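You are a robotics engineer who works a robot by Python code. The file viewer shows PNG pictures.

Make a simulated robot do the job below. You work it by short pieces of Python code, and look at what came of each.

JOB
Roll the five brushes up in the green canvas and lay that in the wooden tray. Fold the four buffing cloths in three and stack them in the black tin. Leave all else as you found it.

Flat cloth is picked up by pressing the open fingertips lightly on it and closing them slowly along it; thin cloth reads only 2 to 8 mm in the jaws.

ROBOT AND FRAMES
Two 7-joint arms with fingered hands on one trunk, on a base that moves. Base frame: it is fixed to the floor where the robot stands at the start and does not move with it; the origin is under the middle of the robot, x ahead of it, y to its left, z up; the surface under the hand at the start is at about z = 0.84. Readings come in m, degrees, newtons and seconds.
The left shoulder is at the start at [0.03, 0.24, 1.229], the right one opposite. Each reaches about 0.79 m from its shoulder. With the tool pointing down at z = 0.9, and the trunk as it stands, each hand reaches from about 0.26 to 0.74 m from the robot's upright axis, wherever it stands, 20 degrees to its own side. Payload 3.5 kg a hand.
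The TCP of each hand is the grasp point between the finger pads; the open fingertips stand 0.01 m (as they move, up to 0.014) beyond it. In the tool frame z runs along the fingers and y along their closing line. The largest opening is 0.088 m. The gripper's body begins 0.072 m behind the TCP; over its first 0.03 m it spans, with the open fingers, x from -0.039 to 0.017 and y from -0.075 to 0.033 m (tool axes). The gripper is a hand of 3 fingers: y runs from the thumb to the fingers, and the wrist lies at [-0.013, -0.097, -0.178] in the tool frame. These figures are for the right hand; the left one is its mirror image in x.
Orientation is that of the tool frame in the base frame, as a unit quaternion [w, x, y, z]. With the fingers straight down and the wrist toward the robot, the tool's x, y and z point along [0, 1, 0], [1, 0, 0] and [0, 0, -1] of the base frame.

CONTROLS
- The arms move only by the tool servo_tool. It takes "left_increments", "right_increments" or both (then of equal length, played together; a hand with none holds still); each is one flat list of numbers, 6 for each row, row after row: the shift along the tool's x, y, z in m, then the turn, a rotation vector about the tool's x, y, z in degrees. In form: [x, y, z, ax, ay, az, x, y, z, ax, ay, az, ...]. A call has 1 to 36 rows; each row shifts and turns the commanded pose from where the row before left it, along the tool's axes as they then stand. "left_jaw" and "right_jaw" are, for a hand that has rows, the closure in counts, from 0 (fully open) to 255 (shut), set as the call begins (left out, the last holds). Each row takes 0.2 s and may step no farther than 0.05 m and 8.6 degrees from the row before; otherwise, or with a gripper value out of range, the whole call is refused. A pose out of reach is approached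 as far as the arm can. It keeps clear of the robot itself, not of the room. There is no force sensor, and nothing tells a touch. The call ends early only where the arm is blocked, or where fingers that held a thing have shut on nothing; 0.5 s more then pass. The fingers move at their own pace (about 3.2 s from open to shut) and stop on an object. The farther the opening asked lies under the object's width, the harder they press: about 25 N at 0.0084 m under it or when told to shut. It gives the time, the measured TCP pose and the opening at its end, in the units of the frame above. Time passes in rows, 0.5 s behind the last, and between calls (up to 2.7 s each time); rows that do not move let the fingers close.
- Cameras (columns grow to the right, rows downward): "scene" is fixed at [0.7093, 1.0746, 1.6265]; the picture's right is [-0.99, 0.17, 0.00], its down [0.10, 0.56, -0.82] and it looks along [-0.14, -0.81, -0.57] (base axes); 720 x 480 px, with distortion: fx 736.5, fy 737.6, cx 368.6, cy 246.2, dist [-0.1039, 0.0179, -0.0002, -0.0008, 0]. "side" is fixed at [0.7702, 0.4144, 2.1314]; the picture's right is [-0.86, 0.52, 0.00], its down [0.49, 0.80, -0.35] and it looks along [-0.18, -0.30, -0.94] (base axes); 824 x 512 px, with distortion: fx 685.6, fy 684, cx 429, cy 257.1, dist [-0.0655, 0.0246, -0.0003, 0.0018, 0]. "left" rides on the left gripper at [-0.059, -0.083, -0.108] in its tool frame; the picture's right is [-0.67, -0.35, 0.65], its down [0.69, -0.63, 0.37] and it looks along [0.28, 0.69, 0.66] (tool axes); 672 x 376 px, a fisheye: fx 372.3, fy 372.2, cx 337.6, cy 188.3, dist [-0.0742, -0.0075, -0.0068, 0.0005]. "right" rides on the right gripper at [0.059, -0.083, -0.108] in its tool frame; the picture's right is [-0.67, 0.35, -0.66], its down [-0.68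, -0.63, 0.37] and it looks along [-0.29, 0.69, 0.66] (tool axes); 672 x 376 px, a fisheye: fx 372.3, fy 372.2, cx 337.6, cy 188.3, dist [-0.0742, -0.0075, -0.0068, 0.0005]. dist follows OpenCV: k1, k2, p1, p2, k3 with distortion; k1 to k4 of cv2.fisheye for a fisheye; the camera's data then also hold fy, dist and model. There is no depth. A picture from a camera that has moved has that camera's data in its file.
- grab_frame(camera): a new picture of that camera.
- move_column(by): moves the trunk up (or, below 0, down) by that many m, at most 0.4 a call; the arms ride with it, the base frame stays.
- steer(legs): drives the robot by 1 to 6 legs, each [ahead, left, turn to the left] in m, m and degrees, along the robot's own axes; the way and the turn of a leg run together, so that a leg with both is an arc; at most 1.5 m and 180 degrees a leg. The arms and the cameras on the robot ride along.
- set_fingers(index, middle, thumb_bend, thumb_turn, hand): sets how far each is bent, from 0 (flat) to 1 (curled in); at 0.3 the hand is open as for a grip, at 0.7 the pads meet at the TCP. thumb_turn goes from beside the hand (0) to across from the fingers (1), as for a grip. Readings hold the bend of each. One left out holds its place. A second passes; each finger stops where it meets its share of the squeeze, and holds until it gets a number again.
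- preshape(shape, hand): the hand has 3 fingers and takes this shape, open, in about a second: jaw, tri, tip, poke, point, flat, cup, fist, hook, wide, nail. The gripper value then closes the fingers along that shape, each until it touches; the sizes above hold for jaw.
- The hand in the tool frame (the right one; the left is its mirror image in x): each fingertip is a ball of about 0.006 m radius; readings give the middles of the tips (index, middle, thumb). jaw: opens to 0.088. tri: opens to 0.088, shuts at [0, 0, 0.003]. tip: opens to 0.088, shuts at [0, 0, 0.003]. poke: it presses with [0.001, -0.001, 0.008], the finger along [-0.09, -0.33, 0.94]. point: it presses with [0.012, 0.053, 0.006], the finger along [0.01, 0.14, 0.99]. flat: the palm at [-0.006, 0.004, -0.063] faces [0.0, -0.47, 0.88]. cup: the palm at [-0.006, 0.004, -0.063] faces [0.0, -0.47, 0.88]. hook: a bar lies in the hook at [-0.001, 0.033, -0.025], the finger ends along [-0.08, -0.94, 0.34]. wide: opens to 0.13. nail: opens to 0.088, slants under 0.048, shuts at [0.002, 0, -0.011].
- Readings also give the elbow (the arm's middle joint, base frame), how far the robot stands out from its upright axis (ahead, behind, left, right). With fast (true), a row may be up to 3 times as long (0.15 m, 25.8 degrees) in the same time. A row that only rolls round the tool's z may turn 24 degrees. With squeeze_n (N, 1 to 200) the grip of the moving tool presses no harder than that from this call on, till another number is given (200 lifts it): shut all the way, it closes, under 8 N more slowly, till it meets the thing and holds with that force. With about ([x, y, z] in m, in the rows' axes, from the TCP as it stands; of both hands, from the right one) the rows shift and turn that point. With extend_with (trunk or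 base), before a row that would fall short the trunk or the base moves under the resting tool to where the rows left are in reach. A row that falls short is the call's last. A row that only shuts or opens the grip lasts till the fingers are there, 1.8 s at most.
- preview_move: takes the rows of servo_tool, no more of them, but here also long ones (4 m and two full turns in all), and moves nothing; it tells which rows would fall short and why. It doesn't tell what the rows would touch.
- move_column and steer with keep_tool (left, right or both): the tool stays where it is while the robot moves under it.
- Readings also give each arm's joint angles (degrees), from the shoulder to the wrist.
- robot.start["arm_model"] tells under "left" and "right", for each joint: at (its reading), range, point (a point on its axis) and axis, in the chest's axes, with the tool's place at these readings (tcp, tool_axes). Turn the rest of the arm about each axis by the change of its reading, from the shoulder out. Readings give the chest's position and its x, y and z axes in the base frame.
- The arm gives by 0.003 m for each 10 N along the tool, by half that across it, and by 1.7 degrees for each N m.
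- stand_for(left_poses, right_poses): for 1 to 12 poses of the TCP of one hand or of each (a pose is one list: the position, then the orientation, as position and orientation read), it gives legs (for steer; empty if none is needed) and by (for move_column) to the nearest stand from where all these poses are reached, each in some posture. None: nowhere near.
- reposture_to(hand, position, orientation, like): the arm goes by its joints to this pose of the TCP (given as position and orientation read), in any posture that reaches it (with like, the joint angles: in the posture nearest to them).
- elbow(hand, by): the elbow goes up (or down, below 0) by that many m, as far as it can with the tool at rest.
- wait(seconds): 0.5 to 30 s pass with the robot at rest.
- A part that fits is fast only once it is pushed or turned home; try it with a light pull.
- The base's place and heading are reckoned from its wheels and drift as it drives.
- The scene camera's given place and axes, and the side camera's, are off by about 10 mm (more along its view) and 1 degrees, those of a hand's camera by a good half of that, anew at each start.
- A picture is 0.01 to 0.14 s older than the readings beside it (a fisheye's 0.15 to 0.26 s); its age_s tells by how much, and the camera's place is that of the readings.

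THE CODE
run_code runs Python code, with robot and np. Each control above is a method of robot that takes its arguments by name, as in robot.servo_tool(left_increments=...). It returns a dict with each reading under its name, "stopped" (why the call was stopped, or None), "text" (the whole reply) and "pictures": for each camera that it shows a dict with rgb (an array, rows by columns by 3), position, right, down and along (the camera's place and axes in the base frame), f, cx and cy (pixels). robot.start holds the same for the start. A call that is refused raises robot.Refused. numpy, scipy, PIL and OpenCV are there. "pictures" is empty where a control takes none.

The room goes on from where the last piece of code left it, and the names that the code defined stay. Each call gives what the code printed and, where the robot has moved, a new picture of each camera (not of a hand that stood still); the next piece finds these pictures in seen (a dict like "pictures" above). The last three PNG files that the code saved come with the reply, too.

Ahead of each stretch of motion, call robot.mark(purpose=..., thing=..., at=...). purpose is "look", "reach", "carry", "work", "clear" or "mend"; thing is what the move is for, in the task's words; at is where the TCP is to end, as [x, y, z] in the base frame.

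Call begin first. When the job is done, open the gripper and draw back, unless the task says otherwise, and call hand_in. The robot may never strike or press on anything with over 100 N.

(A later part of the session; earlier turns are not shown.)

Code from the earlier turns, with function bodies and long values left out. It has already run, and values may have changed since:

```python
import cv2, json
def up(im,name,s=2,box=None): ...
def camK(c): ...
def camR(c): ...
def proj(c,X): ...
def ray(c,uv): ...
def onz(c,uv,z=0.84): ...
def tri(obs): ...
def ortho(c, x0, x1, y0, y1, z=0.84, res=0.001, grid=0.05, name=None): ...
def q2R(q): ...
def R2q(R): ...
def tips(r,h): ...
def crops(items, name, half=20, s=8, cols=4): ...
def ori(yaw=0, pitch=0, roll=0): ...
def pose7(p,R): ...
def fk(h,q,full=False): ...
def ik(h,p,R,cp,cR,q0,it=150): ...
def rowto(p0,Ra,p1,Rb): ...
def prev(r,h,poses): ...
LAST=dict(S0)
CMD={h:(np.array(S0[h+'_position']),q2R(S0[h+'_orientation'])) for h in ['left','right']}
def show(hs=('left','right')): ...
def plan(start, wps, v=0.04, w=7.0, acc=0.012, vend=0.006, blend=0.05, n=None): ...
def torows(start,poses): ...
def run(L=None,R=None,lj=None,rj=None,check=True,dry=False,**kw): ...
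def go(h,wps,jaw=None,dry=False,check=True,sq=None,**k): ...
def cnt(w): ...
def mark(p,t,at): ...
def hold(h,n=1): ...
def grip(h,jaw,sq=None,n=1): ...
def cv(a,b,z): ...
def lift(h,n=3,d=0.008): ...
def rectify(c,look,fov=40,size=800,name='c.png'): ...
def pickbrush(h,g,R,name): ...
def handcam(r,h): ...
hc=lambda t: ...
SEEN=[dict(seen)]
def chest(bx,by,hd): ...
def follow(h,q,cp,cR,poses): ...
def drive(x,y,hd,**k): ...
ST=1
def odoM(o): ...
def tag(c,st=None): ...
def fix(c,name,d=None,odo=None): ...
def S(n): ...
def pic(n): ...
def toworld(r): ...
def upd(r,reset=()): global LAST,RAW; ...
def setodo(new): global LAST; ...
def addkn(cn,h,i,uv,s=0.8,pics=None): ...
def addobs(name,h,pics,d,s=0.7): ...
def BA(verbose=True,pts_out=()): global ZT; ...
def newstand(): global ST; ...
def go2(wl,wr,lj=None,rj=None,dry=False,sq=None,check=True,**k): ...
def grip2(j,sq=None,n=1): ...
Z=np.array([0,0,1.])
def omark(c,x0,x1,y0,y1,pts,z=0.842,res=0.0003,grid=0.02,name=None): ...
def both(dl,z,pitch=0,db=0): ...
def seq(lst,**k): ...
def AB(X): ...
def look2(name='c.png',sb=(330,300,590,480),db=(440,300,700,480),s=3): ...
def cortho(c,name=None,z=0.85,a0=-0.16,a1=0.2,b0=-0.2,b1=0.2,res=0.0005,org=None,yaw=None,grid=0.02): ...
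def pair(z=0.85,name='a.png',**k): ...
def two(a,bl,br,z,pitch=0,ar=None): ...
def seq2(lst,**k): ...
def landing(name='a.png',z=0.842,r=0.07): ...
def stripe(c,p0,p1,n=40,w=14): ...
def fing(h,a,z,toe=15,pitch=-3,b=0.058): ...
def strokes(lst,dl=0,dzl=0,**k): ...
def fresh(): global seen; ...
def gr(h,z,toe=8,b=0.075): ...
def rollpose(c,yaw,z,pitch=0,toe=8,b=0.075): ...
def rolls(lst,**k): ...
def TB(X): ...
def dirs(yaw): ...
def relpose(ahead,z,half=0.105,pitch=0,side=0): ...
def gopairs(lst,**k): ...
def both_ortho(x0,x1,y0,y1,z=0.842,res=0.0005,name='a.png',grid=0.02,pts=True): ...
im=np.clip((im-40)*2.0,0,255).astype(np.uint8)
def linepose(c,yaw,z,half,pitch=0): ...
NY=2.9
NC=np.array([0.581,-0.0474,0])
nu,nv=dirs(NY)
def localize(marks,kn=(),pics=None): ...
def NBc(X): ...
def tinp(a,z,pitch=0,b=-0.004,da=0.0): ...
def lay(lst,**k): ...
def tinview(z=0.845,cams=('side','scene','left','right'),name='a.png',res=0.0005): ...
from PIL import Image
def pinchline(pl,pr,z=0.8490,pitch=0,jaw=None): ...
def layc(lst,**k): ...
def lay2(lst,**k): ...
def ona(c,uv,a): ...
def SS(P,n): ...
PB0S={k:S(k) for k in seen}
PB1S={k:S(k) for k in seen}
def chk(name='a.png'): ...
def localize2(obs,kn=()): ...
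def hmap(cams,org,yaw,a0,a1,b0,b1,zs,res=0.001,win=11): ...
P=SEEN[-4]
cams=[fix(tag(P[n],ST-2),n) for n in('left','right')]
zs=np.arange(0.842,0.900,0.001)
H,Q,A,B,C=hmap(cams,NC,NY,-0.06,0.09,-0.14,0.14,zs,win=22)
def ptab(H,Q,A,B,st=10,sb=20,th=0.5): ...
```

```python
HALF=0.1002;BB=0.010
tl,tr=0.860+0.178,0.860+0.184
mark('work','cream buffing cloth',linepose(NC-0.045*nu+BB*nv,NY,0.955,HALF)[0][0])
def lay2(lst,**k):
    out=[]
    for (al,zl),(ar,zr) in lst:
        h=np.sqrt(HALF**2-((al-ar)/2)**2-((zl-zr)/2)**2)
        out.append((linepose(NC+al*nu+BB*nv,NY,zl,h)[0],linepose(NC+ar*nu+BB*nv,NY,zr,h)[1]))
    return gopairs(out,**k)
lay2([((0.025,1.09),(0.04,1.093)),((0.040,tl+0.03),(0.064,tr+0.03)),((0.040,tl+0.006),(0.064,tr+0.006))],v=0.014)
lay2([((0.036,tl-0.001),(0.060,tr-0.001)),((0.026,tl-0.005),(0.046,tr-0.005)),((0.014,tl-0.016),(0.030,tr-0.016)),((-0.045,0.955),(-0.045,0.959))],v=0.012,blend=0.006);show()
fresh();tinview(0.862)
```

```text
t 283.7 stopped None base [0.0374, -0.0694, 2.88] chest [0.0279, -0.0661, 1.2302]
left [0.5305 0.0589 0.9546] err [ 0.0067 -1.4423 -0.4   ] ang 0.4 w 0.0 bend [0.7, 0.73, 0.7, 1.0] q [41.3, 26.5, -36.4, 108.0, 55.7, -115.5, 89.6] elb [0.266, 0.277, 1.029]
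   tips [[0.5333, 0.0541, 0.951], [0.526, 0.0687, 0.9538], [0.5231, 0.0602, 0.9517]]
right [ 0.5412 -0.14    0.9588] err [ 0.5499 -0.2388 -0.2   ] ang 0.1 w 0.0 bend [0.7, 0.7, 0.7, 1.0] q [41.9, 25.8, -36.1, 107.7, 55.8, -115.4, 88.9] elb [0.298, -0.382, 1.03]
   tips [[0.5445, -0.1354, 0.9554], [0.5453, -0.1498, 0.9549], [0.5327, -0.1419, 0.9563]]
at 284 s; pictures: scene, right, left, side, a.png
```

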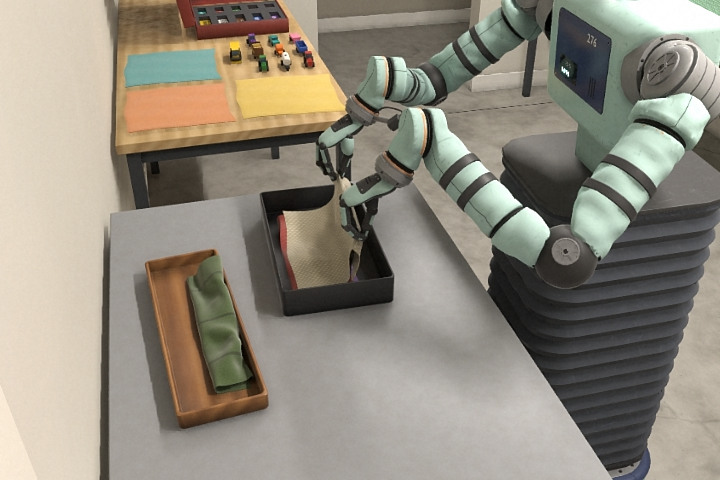

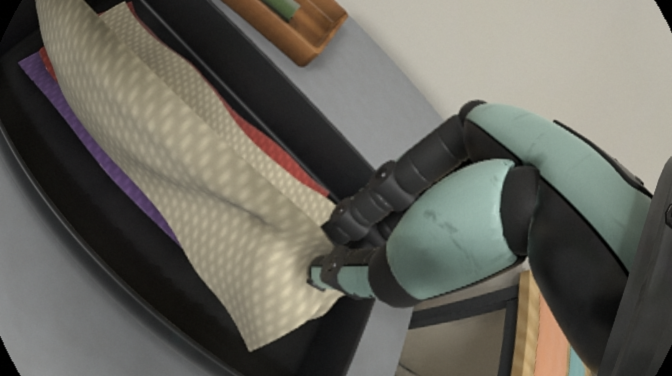

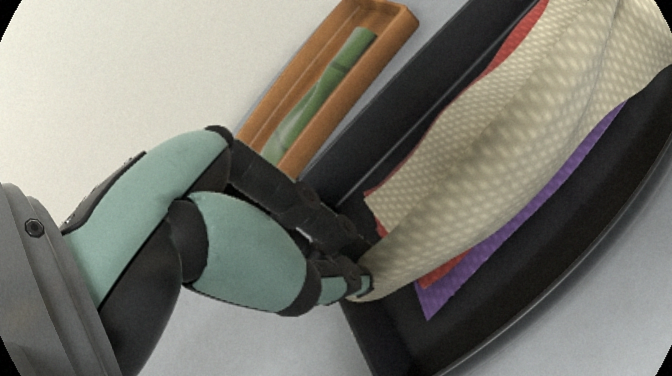

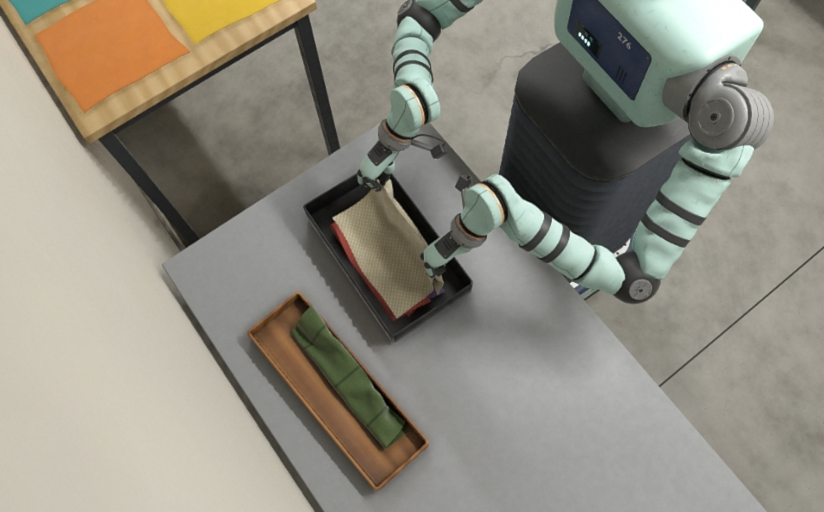

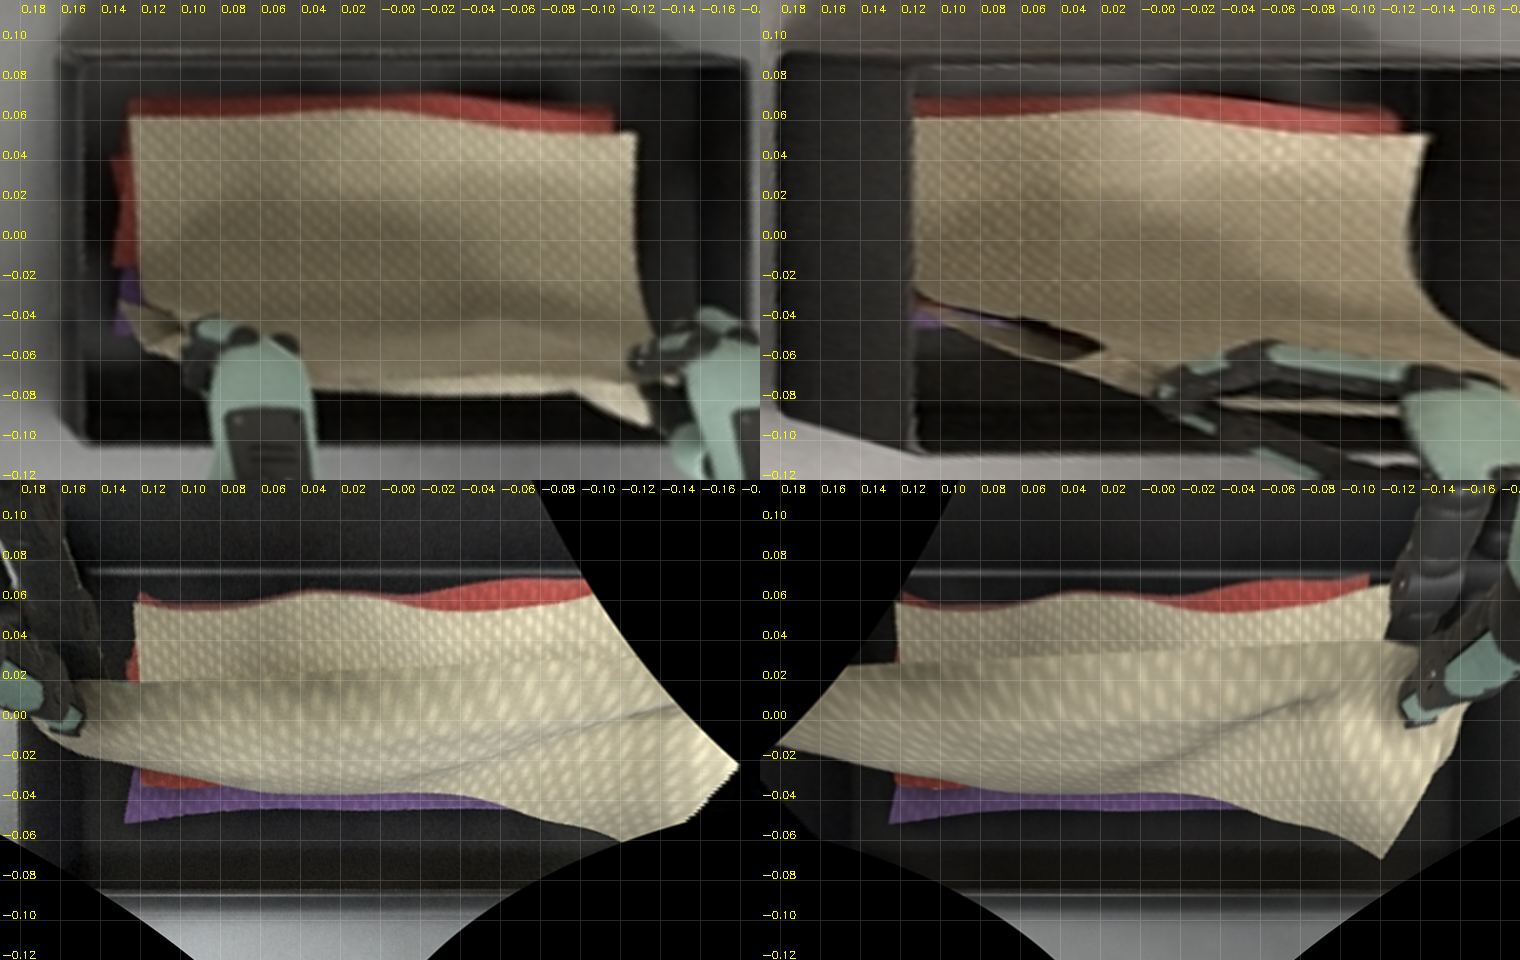

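```python
mark('work','cream buffing cloth',linepose(NC+0.04*nu+BB*nv,NY,0.878,HALF)[0][0])
lay2([((-0.005,0.939),(-0.005,0.942)),((0.025,0.908),(0.026,0.911)),((0.040,0.877),(0.042,0.880))],v=0.011);show()
fresh();tinview(0.868)
```

```text
t 286.6 stopped None base [0.0374, -0.0694, 2.88] chest [0.0282, -0.0661, 1.2302]
left [0.6145 0.0632 0.8771] err [-0.8843 -1.5064  0.1   ] ang 0.4 w 0.0 bend [0.7, 0.73, 0.7, 1.0] q [47.3, 22.7, -41.5, 78.7, 42.8, -85.0, 73.2] elb [0.291, 0.25, 1.043]
   tips [[0.6173, 0.0583, 0.8735], [0.61, 0.0729, 0.8763], [0.6071, 0.0644, 0.8742]]
right [ 0.6281 -0.1356  0.8799] err [ 0.5711 -0.2066 -0.1   ] ang 0.2 w 0.0 bend [0.7, 0.7, 0.7, 1.0] q [48.2, 21.8, -41.2, 77.3, 42.7, -84.0, 71.9] elb [0.321, -0.352, 1.045]
   tips [[0.6315, -0.131, 0.8765], [0.6322, -0.1453, 0.876], [0.6196, -0.1375, 0.8774]]
at 287 s; pictures: scene, right, left, side, a.png
```

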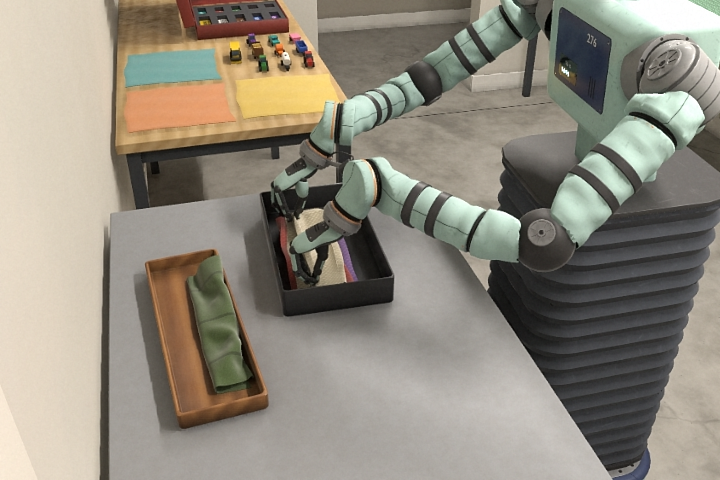

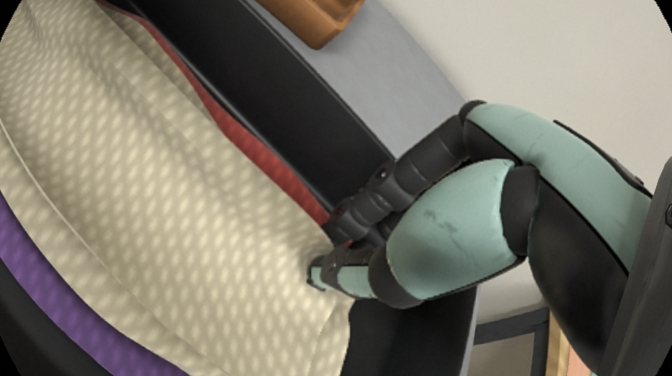

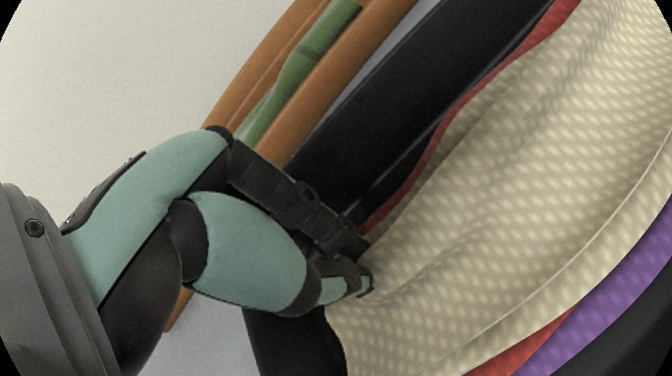

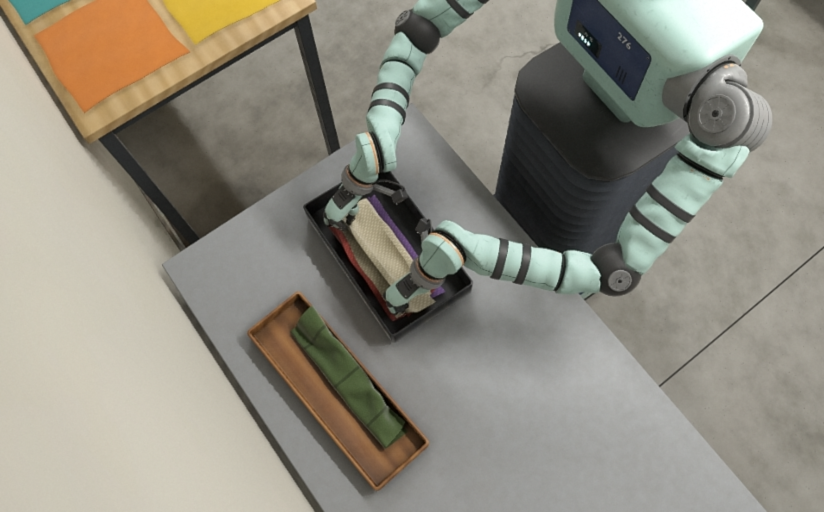

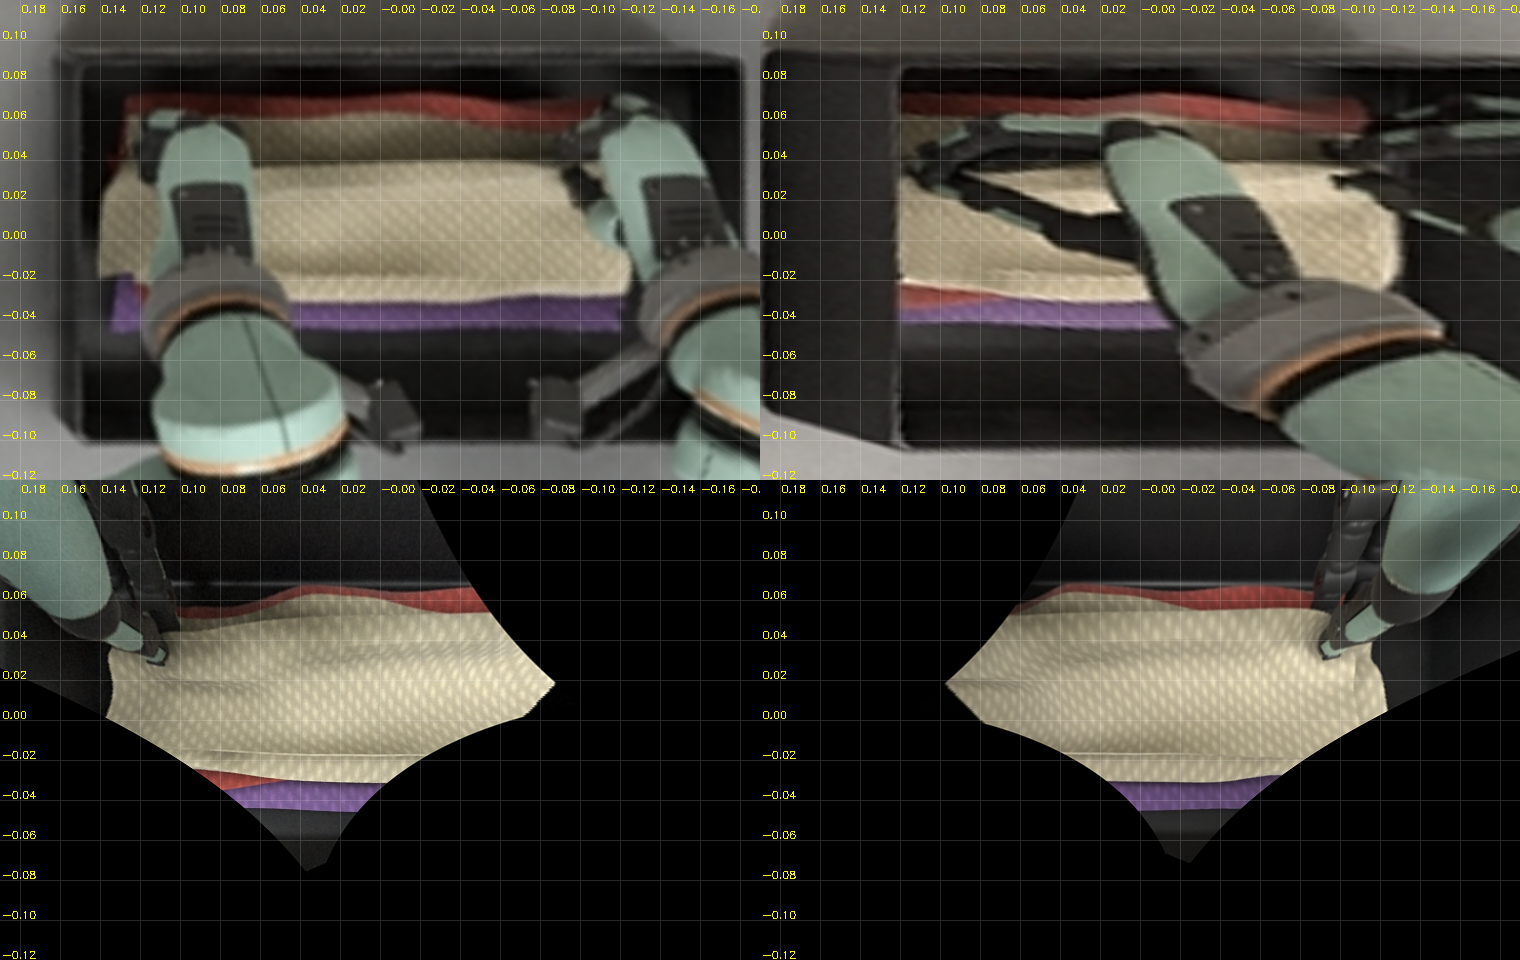

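```python
lay2([((0.043,0.872),(0.044,0.876))],v=0.004)
mark('clear','cream buffing cloth',linepose(NC-0.03*nu+BB*nv,NY,0.98,HALF)[0][0])
grip2(cnt(0.02),15)
lay2([((0.042,0.905),(0.043,0.908)),((0.02,0.95),(0.02,0.95)),((-0.03,0.98),(-0.03,0.98))],v=0.025,acc=0.005);show()
fresh();tinview(0.868);PC={k:S(k) for k in seen}
```

```text
t 290.9 stopped None base [0.0374, -0.0694, 2.88] chest [0.0279, -0.0661, 1.23]
left [0.5452 0.0599 0.9798] err [-0.2331 -1.2411 -0.2   ] ang 0.2 w 0.021 bend [0.61, 0.61, 0.6, 1.0] q [44.8, 26.0, -34.0, 106.2, 59.3, -118.1, 89.3] elb [0.281, 0.271, 1.042]
   tips [[0.561, 0.0555, 0.9771], [0.5604, 0.0693, 0.9777], [0.5283, 0.0584, 0.9777]]
right [ 0.5561 -0.14    0.9803] err [ 0.4781 -1.0077  0.3   ] ang 0.1 w 0.0187 bend [0.61, 0.61, 0.62, 1.0] q [45.2, 25.5, -34.2, 105.6, 58.9, -117.2, 88.4] elb [0.312, -0.376, 1.042]
   tips [[0.5717, -0.1345, 0.9771], [0.5714, -0.148, 0.9778], [0.54, -0.1407, 0.9775]]
at 291 s; pictures: scene, right, left, side, a.png
```

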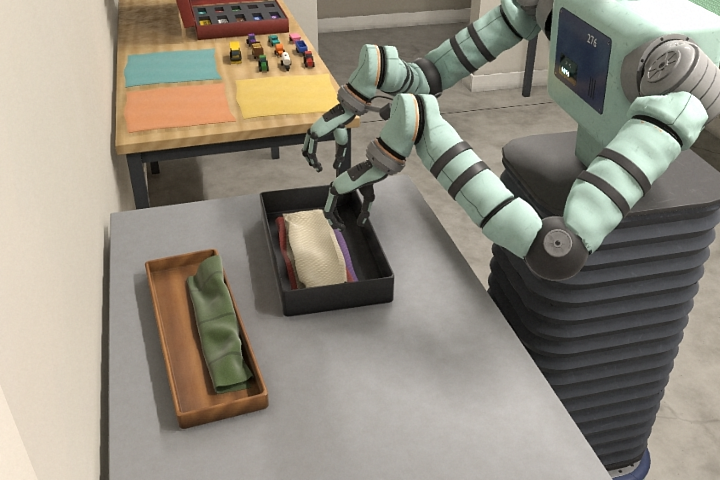

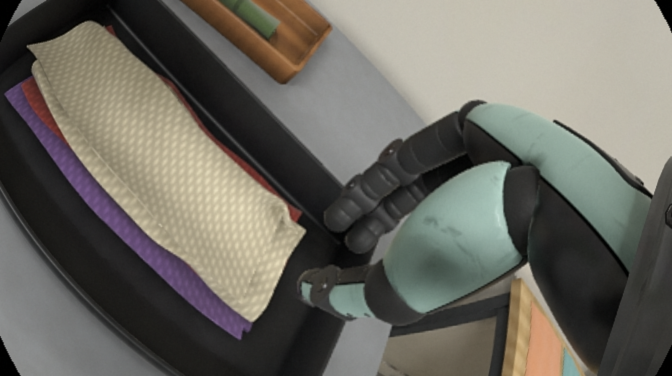

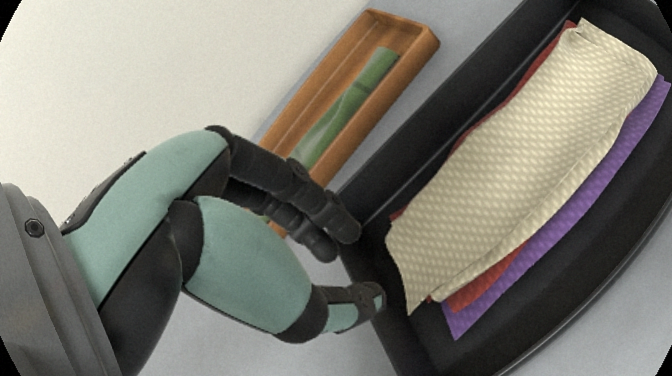

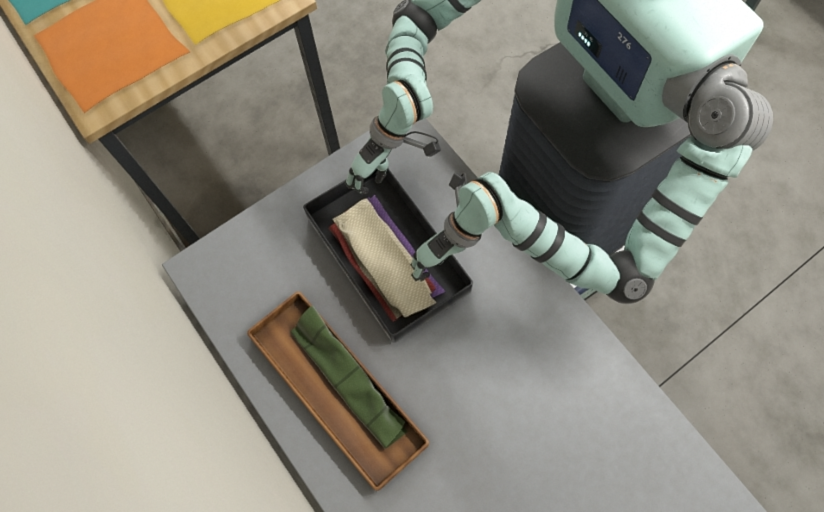

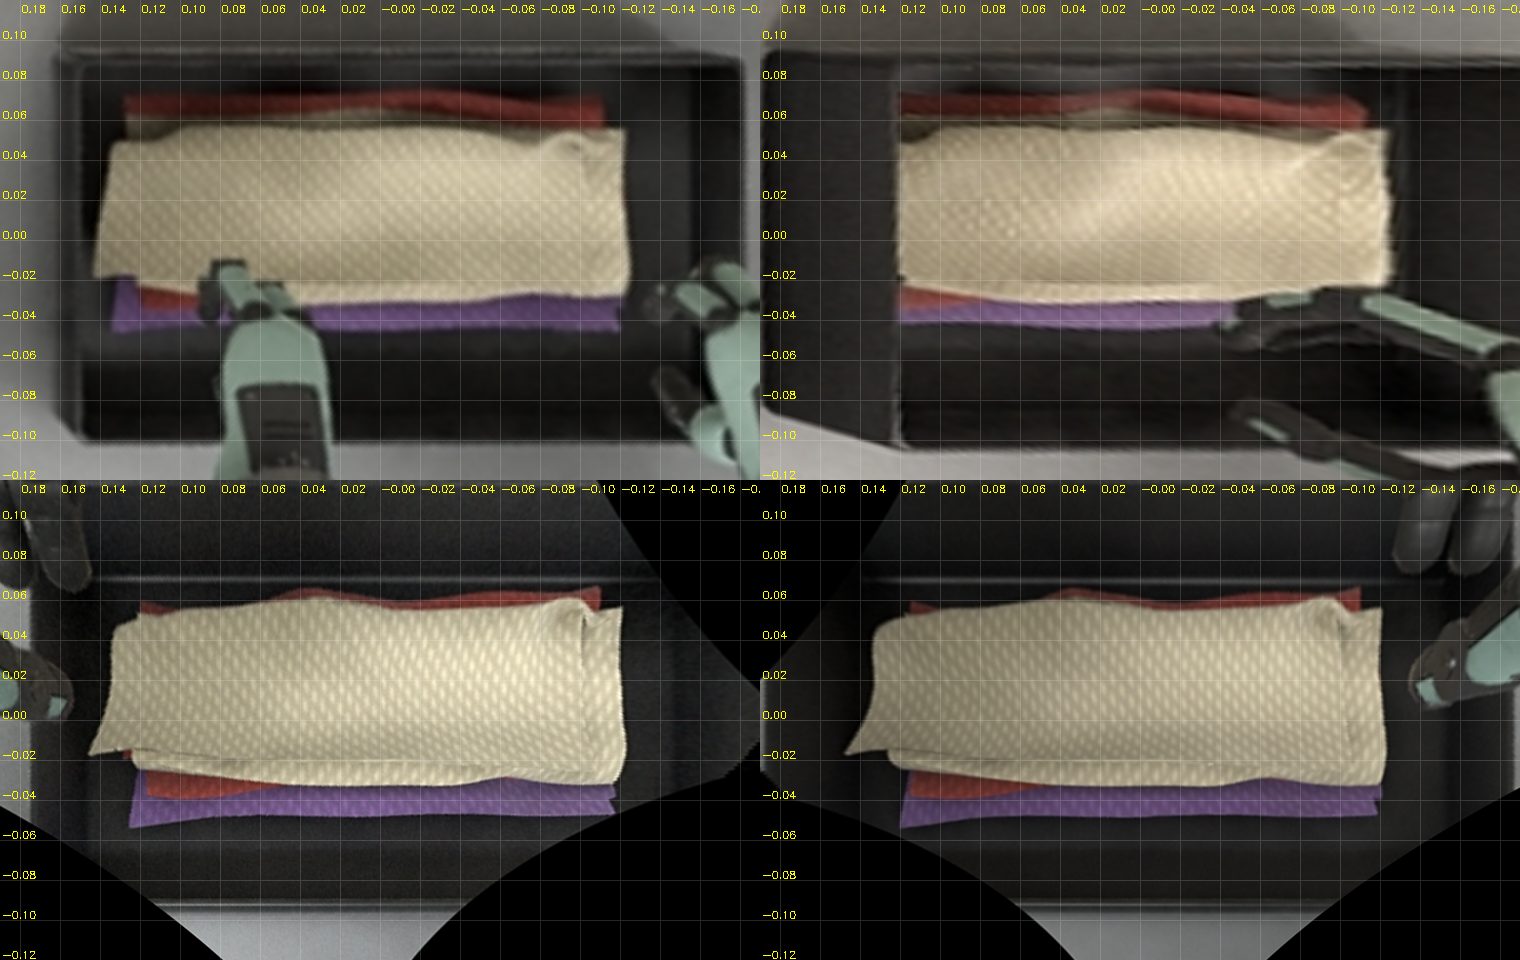

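```python
def big(c,box,s): return cv2.resize(np.ascontiguousarray(c['rgb'][box[1]:box[3],box[0]:box[2]]),None,fx=s,fy=s,interpolation=cv2.INTER_CUBIC)
a=big(PB1S['left'],(345,10,485,150),6);b=big(PB1S['right'],(195,10,335,150),6)
Image.fromarray(np.hstack([a,b])).save('a.png')
a=big(PB0S['left'],(280,0,420,100),6);b=big(PB0S['right'],(255,0,395,100),6)
Image.fromarray(np.hstack([a,b])).save('b.png')
ims=[ortho(PB1S[h],0.58,0.86,0.82,1.22,z=0.855,res=0.0005,grid=0.02) for h in('left','right')]
Image.fromarray(np.hstack(ims)).save('c.png')
```

```text
at 291 s; pictures: a.png, b.png, c.png
```

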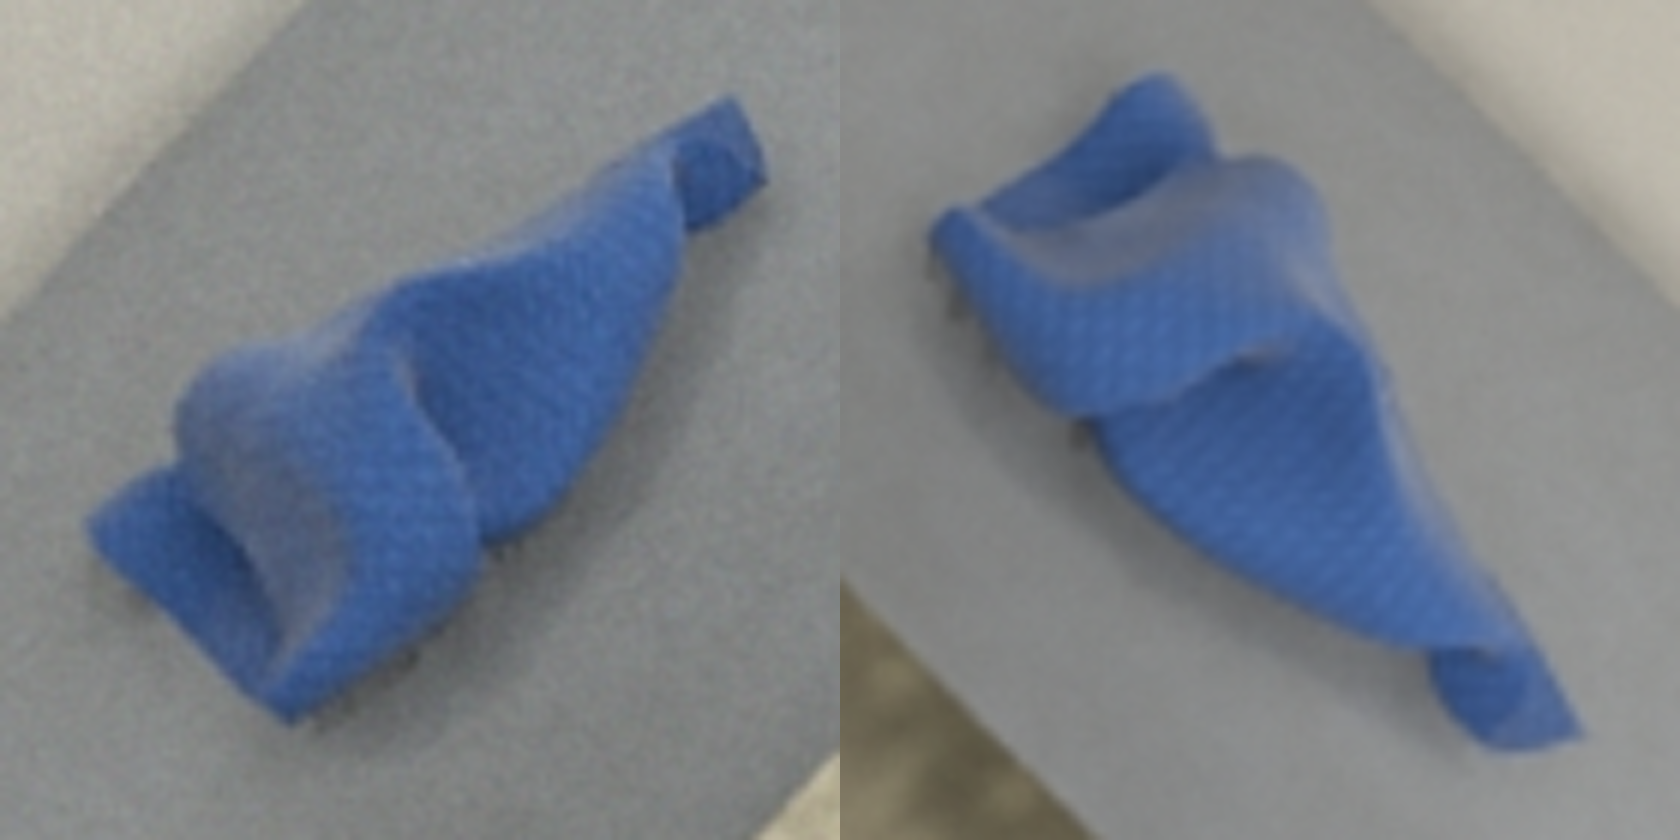

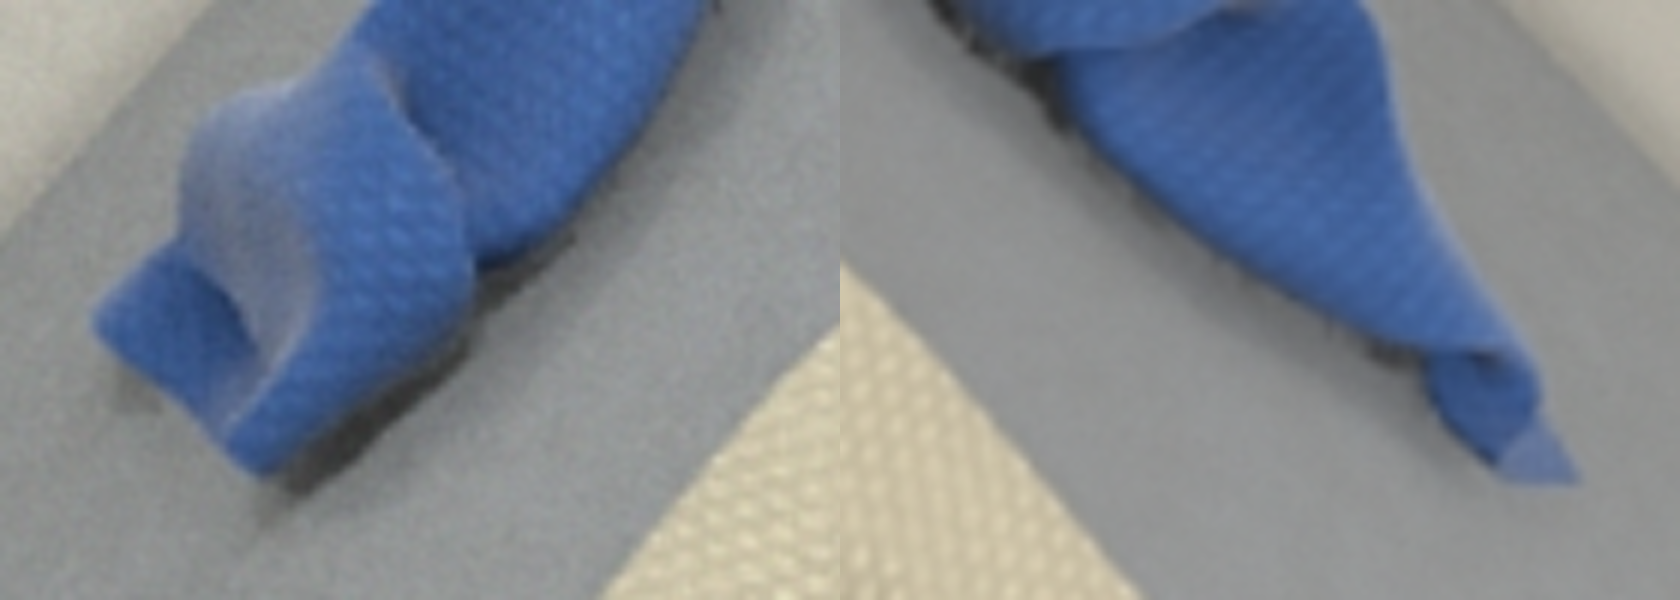

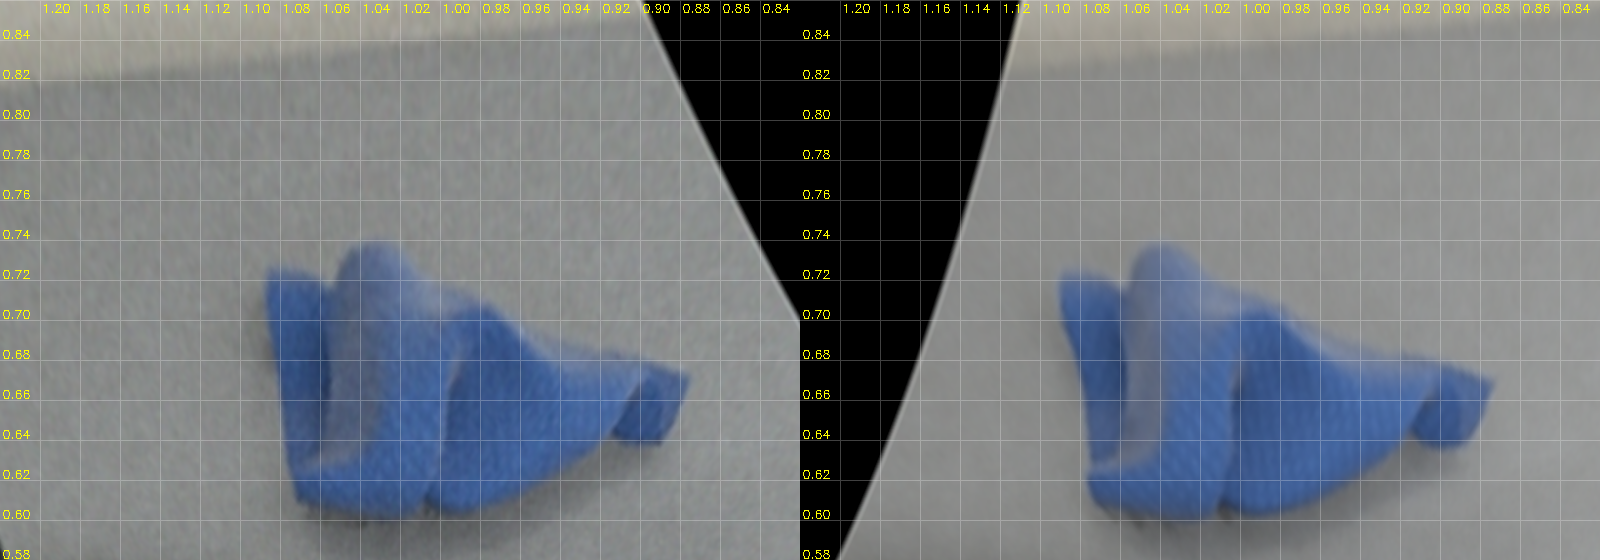

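```python
mark('reach','blue buffing cloth',[0.54,0.83,0.98])
newstand();r=drive(0.02,0.885,5.6);show();fresh();PB2S={k:S(k) for k in seen}
ims=[ortho(PB2S[h],0.56,0.82,0.82,1.16,z=0.852,res=0.0004,grid=0.02) for h in('left','right')]
Image.fromarray(np.hstack(ims)).save('c.png')
```

```text
t 296.0 stopped None base [0.0161, 0.8815, 5.88] chest [0.0085, 0.882, 1.2301]
left [0.5181 1.0366 0.9796] err [0. 0. 0.] ang 0.0 w 0.021 bend [0.61, 0.61, 0.6, 1.0] q [44.7, 26.0, -34.0, 106.2, 59.3, -118.1, 89.3] elb [0.243, 1.234, 1.041]
   tips [[0.5341, 1.0331, 0.9768], [0.5327, 1.0468, 0.9775], [0.5013, 1.0342, 0.9775]]
right [0.5402 0.8377 0.98  ] err [0. 0. 0.] ang 0.0 w 0.0187 bend [0.61, 0.61, 0.62, 1.0] q [45.2, 25.5, -34.2, 105.5, 58.9, -117.2, 88.4] elb [0.309, 0.589, 1.042]
   tips [[0.5555, 0.8441, 0.9768], [0.556, 0.8305, 0.9775], [0.5242, 0.836, 0.9772]]
at 296 s; pictures: scene, right, left, side, c.png
```

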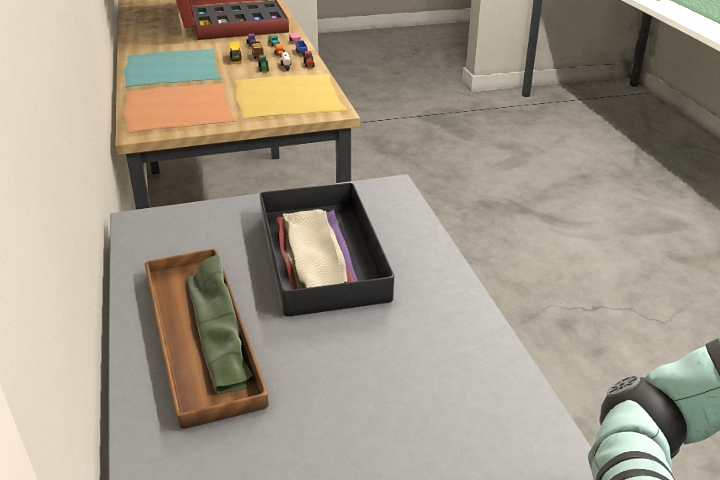

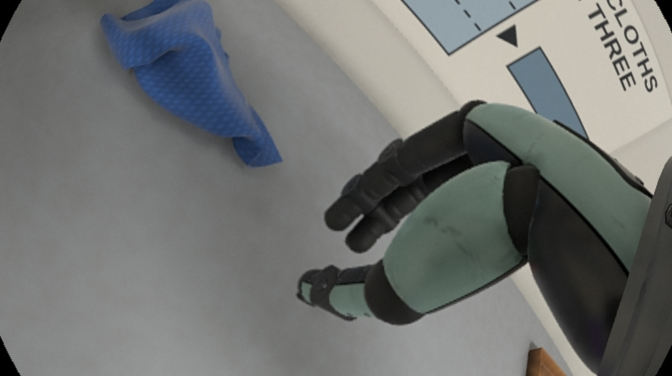

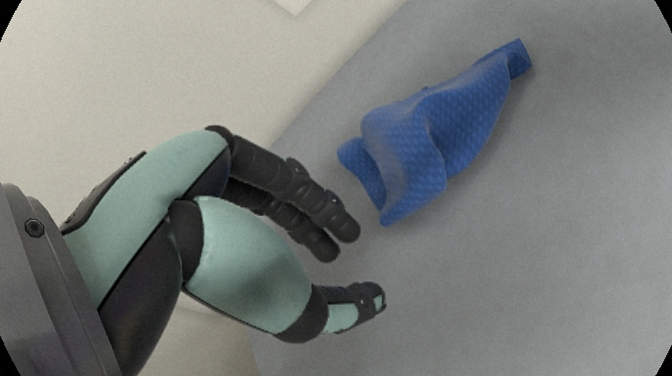

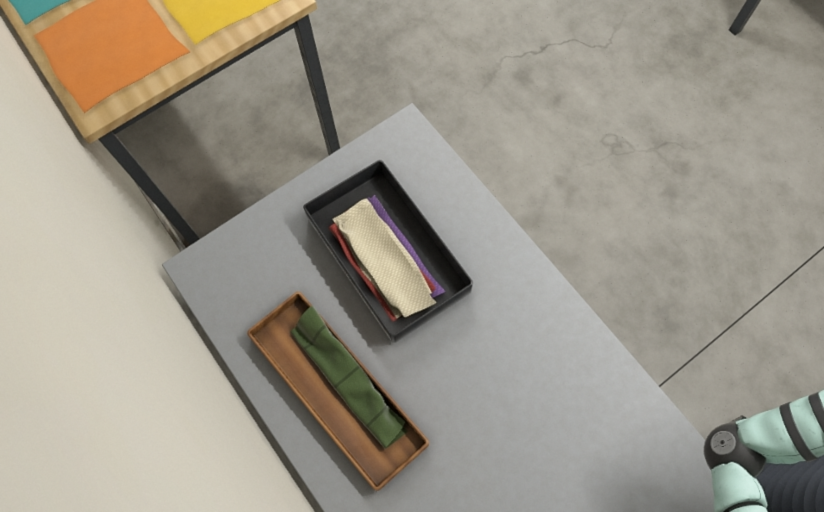

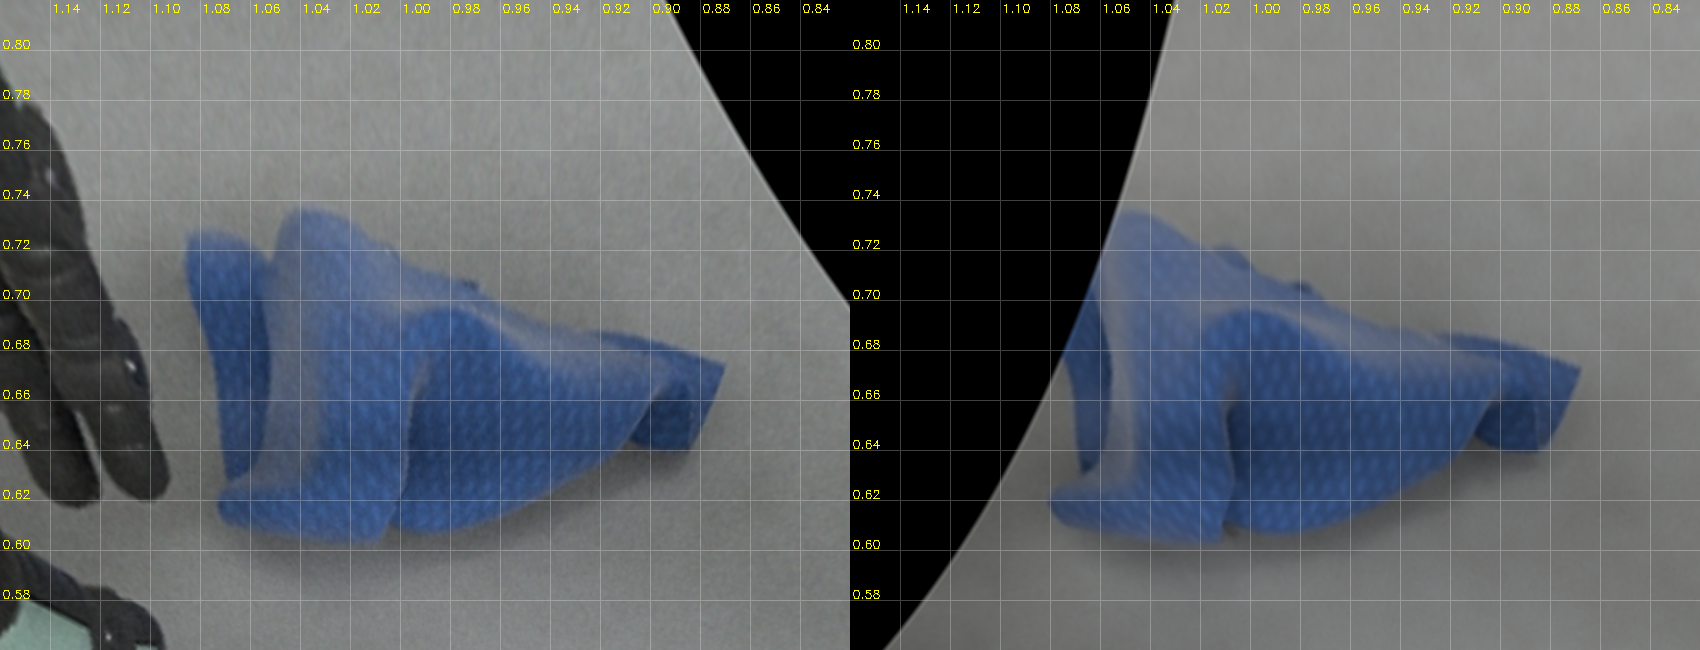

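```python
L_,R_=PB2S['left'],PB2S['right']
crops([(L_,(508,62),'L'),(R_,(255,140),'R')],'a.png',half=36,s=11,cols=2)
zs=np.arange(0.840,0.900,0.001)
H,Q,A,B,C=hmap([L_,R_],np.array([0,0,0]),0,0.60,0.74,0.86,1.07,zs,win=16)
ptab(H,Q,A,B,st=10,sb=10,th=0.55)
```

```text
1070 1060 1050 1040 1030 1020 1010 1000  990  980  970  960  950  940  930  920  910  900  890  880  870  860
 740    .    .    .    .    .    6   11    9    2    1   13   11    0   13   23   33   28    .    .    9    9    .
 730    .    .    .    .    .    .    .    .    .    .    .    .    .    .    .    .    .    .    .    .    .    2
 720    .    .    .    .    .    .    .    .    .    .    .    .    .    .    .    .   -3    .    .    .    .    4
 710    .    .    .    .    .    .    .   18   19    .    .    .    .    .    .    0    0   -1   -3   -3   -3    .
 700    .    .    .    .    .    .    .   18   22   25   25    .    .    .    7    7    7    6    4    2   -1   -2
 690    .    .    .    .    .    .    .   21   25   29   28   27    .    .   12   13   14   11   10    8    4    2
 680    .    .    .   20    .    .    .   28   30    .   32   30   25   19   16   18   19   16   14   11    2    1
 670    .    .   18   20   26    .    .   33   35    .    .   33   30   23   18   20   22   20   17    4    1    1
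 660    .   16   18   19   25   28    .   47   44   46    .   38   35   32   19   26   26   23   21    2    2    1
 650    .   16   18   19    .   27    .   52   52   51   48   43   40   37   33   30   20   19    5    3    3    2
 640    8   14   17    .    .    .    .   52   52   53   51   45   40   47    .    .   20   20    9    5    4    4
 630    9   13   18    .    .   17    .   51   42   -1    0   27   28   -3   -3   20   19   19   11    8    9   22
 620    9   10   17    .    .    .   46   40   40   42   -3   -3   -3    2    2   -2    0    4    5   12    .    .
 610   10   11   -3   -3    .   38   41   37   -3   -3   -3   -2    1   10    9    8   27   20   20    .    .    .
at 296 s; pictures: a.png
```

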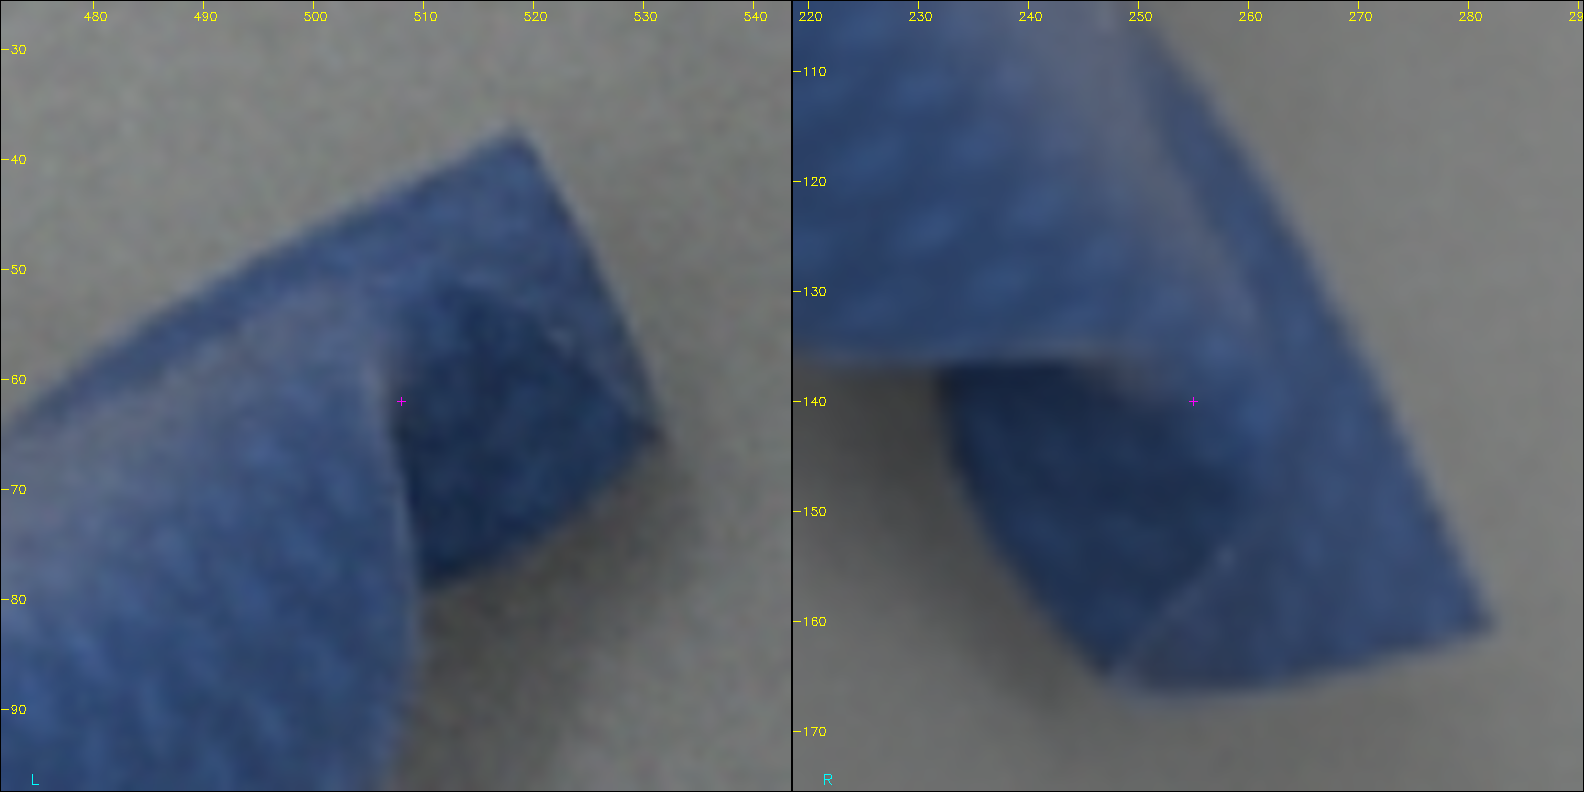

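```python
for nm,a,b in [('A',(518.7,37),(282.7,161)),('F',(532,65.5),(248,166)),('top',(505,56),(252,138))]:
    X,e=tri([(L_,a),(R_,b)]);print(nm,X.round(4),np.round(e,4),onz(R_,b,0.843).round(4))
bx,by,bh=LAST['robot x, y, heading'];u,v=dirs(bh);B0=np.array([bx,by,0])
def tryposes(h,wps):
    rows=torows(CMD[h],wps);print(robot.preview_move(**{h+'_increments':rows})['text'][:600])
g=np.array([0.668,0.884,0.85])
for z,ah,sd,p,r in [(1.27,0.50,-0.02,0,0),(1.27,0.50,-0.02,30,0),(1.27,0.50,-0.02,45,0),(1.27,0.5,-0.02,0,45),(1.27,0.5,-0.02,20,30),(1.27,0.55,-0.02,60,0)]:
    print(z,ah,sd,p,r,end=': ');tryposes('right',[(g,ori(bh)),(g+0.1*Z,ori(bh)),(B0+ah*u+sd*v+z*Z,ori(bh,p,r))])
print(ori(0,0,45)[:,2],ori(0,45,0)[:,2])
```

```text
A [0.6808 0.8667 0.8444] [0.0006 0.0006] [[0.6814 0.8666 0.843 ]]
F [0.6418 0.8838 0.8494] [0.0002 0.0002] [[0.6473 0.8838 0.843 ]]
top [0.6532 0.8988 0.8653] [0.0018 0.0018] [[0.6712 0.9001 0.843 ]]
1.27 0.5 -0.02 0 0: every row is in reach
right fingertips at the last pose, as now bent (base frame): [[0.518, 0.952, 1.267], [0.519, 0.938, 1.267], [0.486, 0.942, 1.267]]
1.27 0.5 -0.02 30 0: every row is in reach
right fingertips at the last pose, as now bent (base frame): [[0.518, 0.952, 1.275], [0.519, 0.938, 1.275], [0.49, 0.943, 1.259]]
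1.27 0.5 -0.02 45 0: every row is in reach
right fingertips at the last pose, as now bent (base frame): [[0.516, 0.952, 1.279], [0.517, 0.938, 1.279], [0.493, 0.943, 1.256]]
1.27 0.5 -0.02 0 45: every row is in reach
right fingertips at the last pose, as now bent (base frame): [[0.518, 0.953, 1.272], [0.519, 0.943, 1.262], [0.486, 0.944, 1.268]]
1.27 0.5 -0.02 20 30: every row is in reach
right fingertips at the last pose, as now bent (base frame): [[0.519, 0.95, 1.275], [0.519, 0.938, 1.268], [0.488, 0.947, 1.263]]
1.27 0.55 -0.02 60 0: every row is in reach
right fingertips at the last pose, as now bent (base frame): [[0.562, 0.958, 1.282], [0.564, 0.944, 1.282], [0.547, 0.951, 1.254]]
[ 0.      0.7071 -0.7071] [ 0.7071  0.     -0.7071]
at 296 s; pictures: scene, side
```

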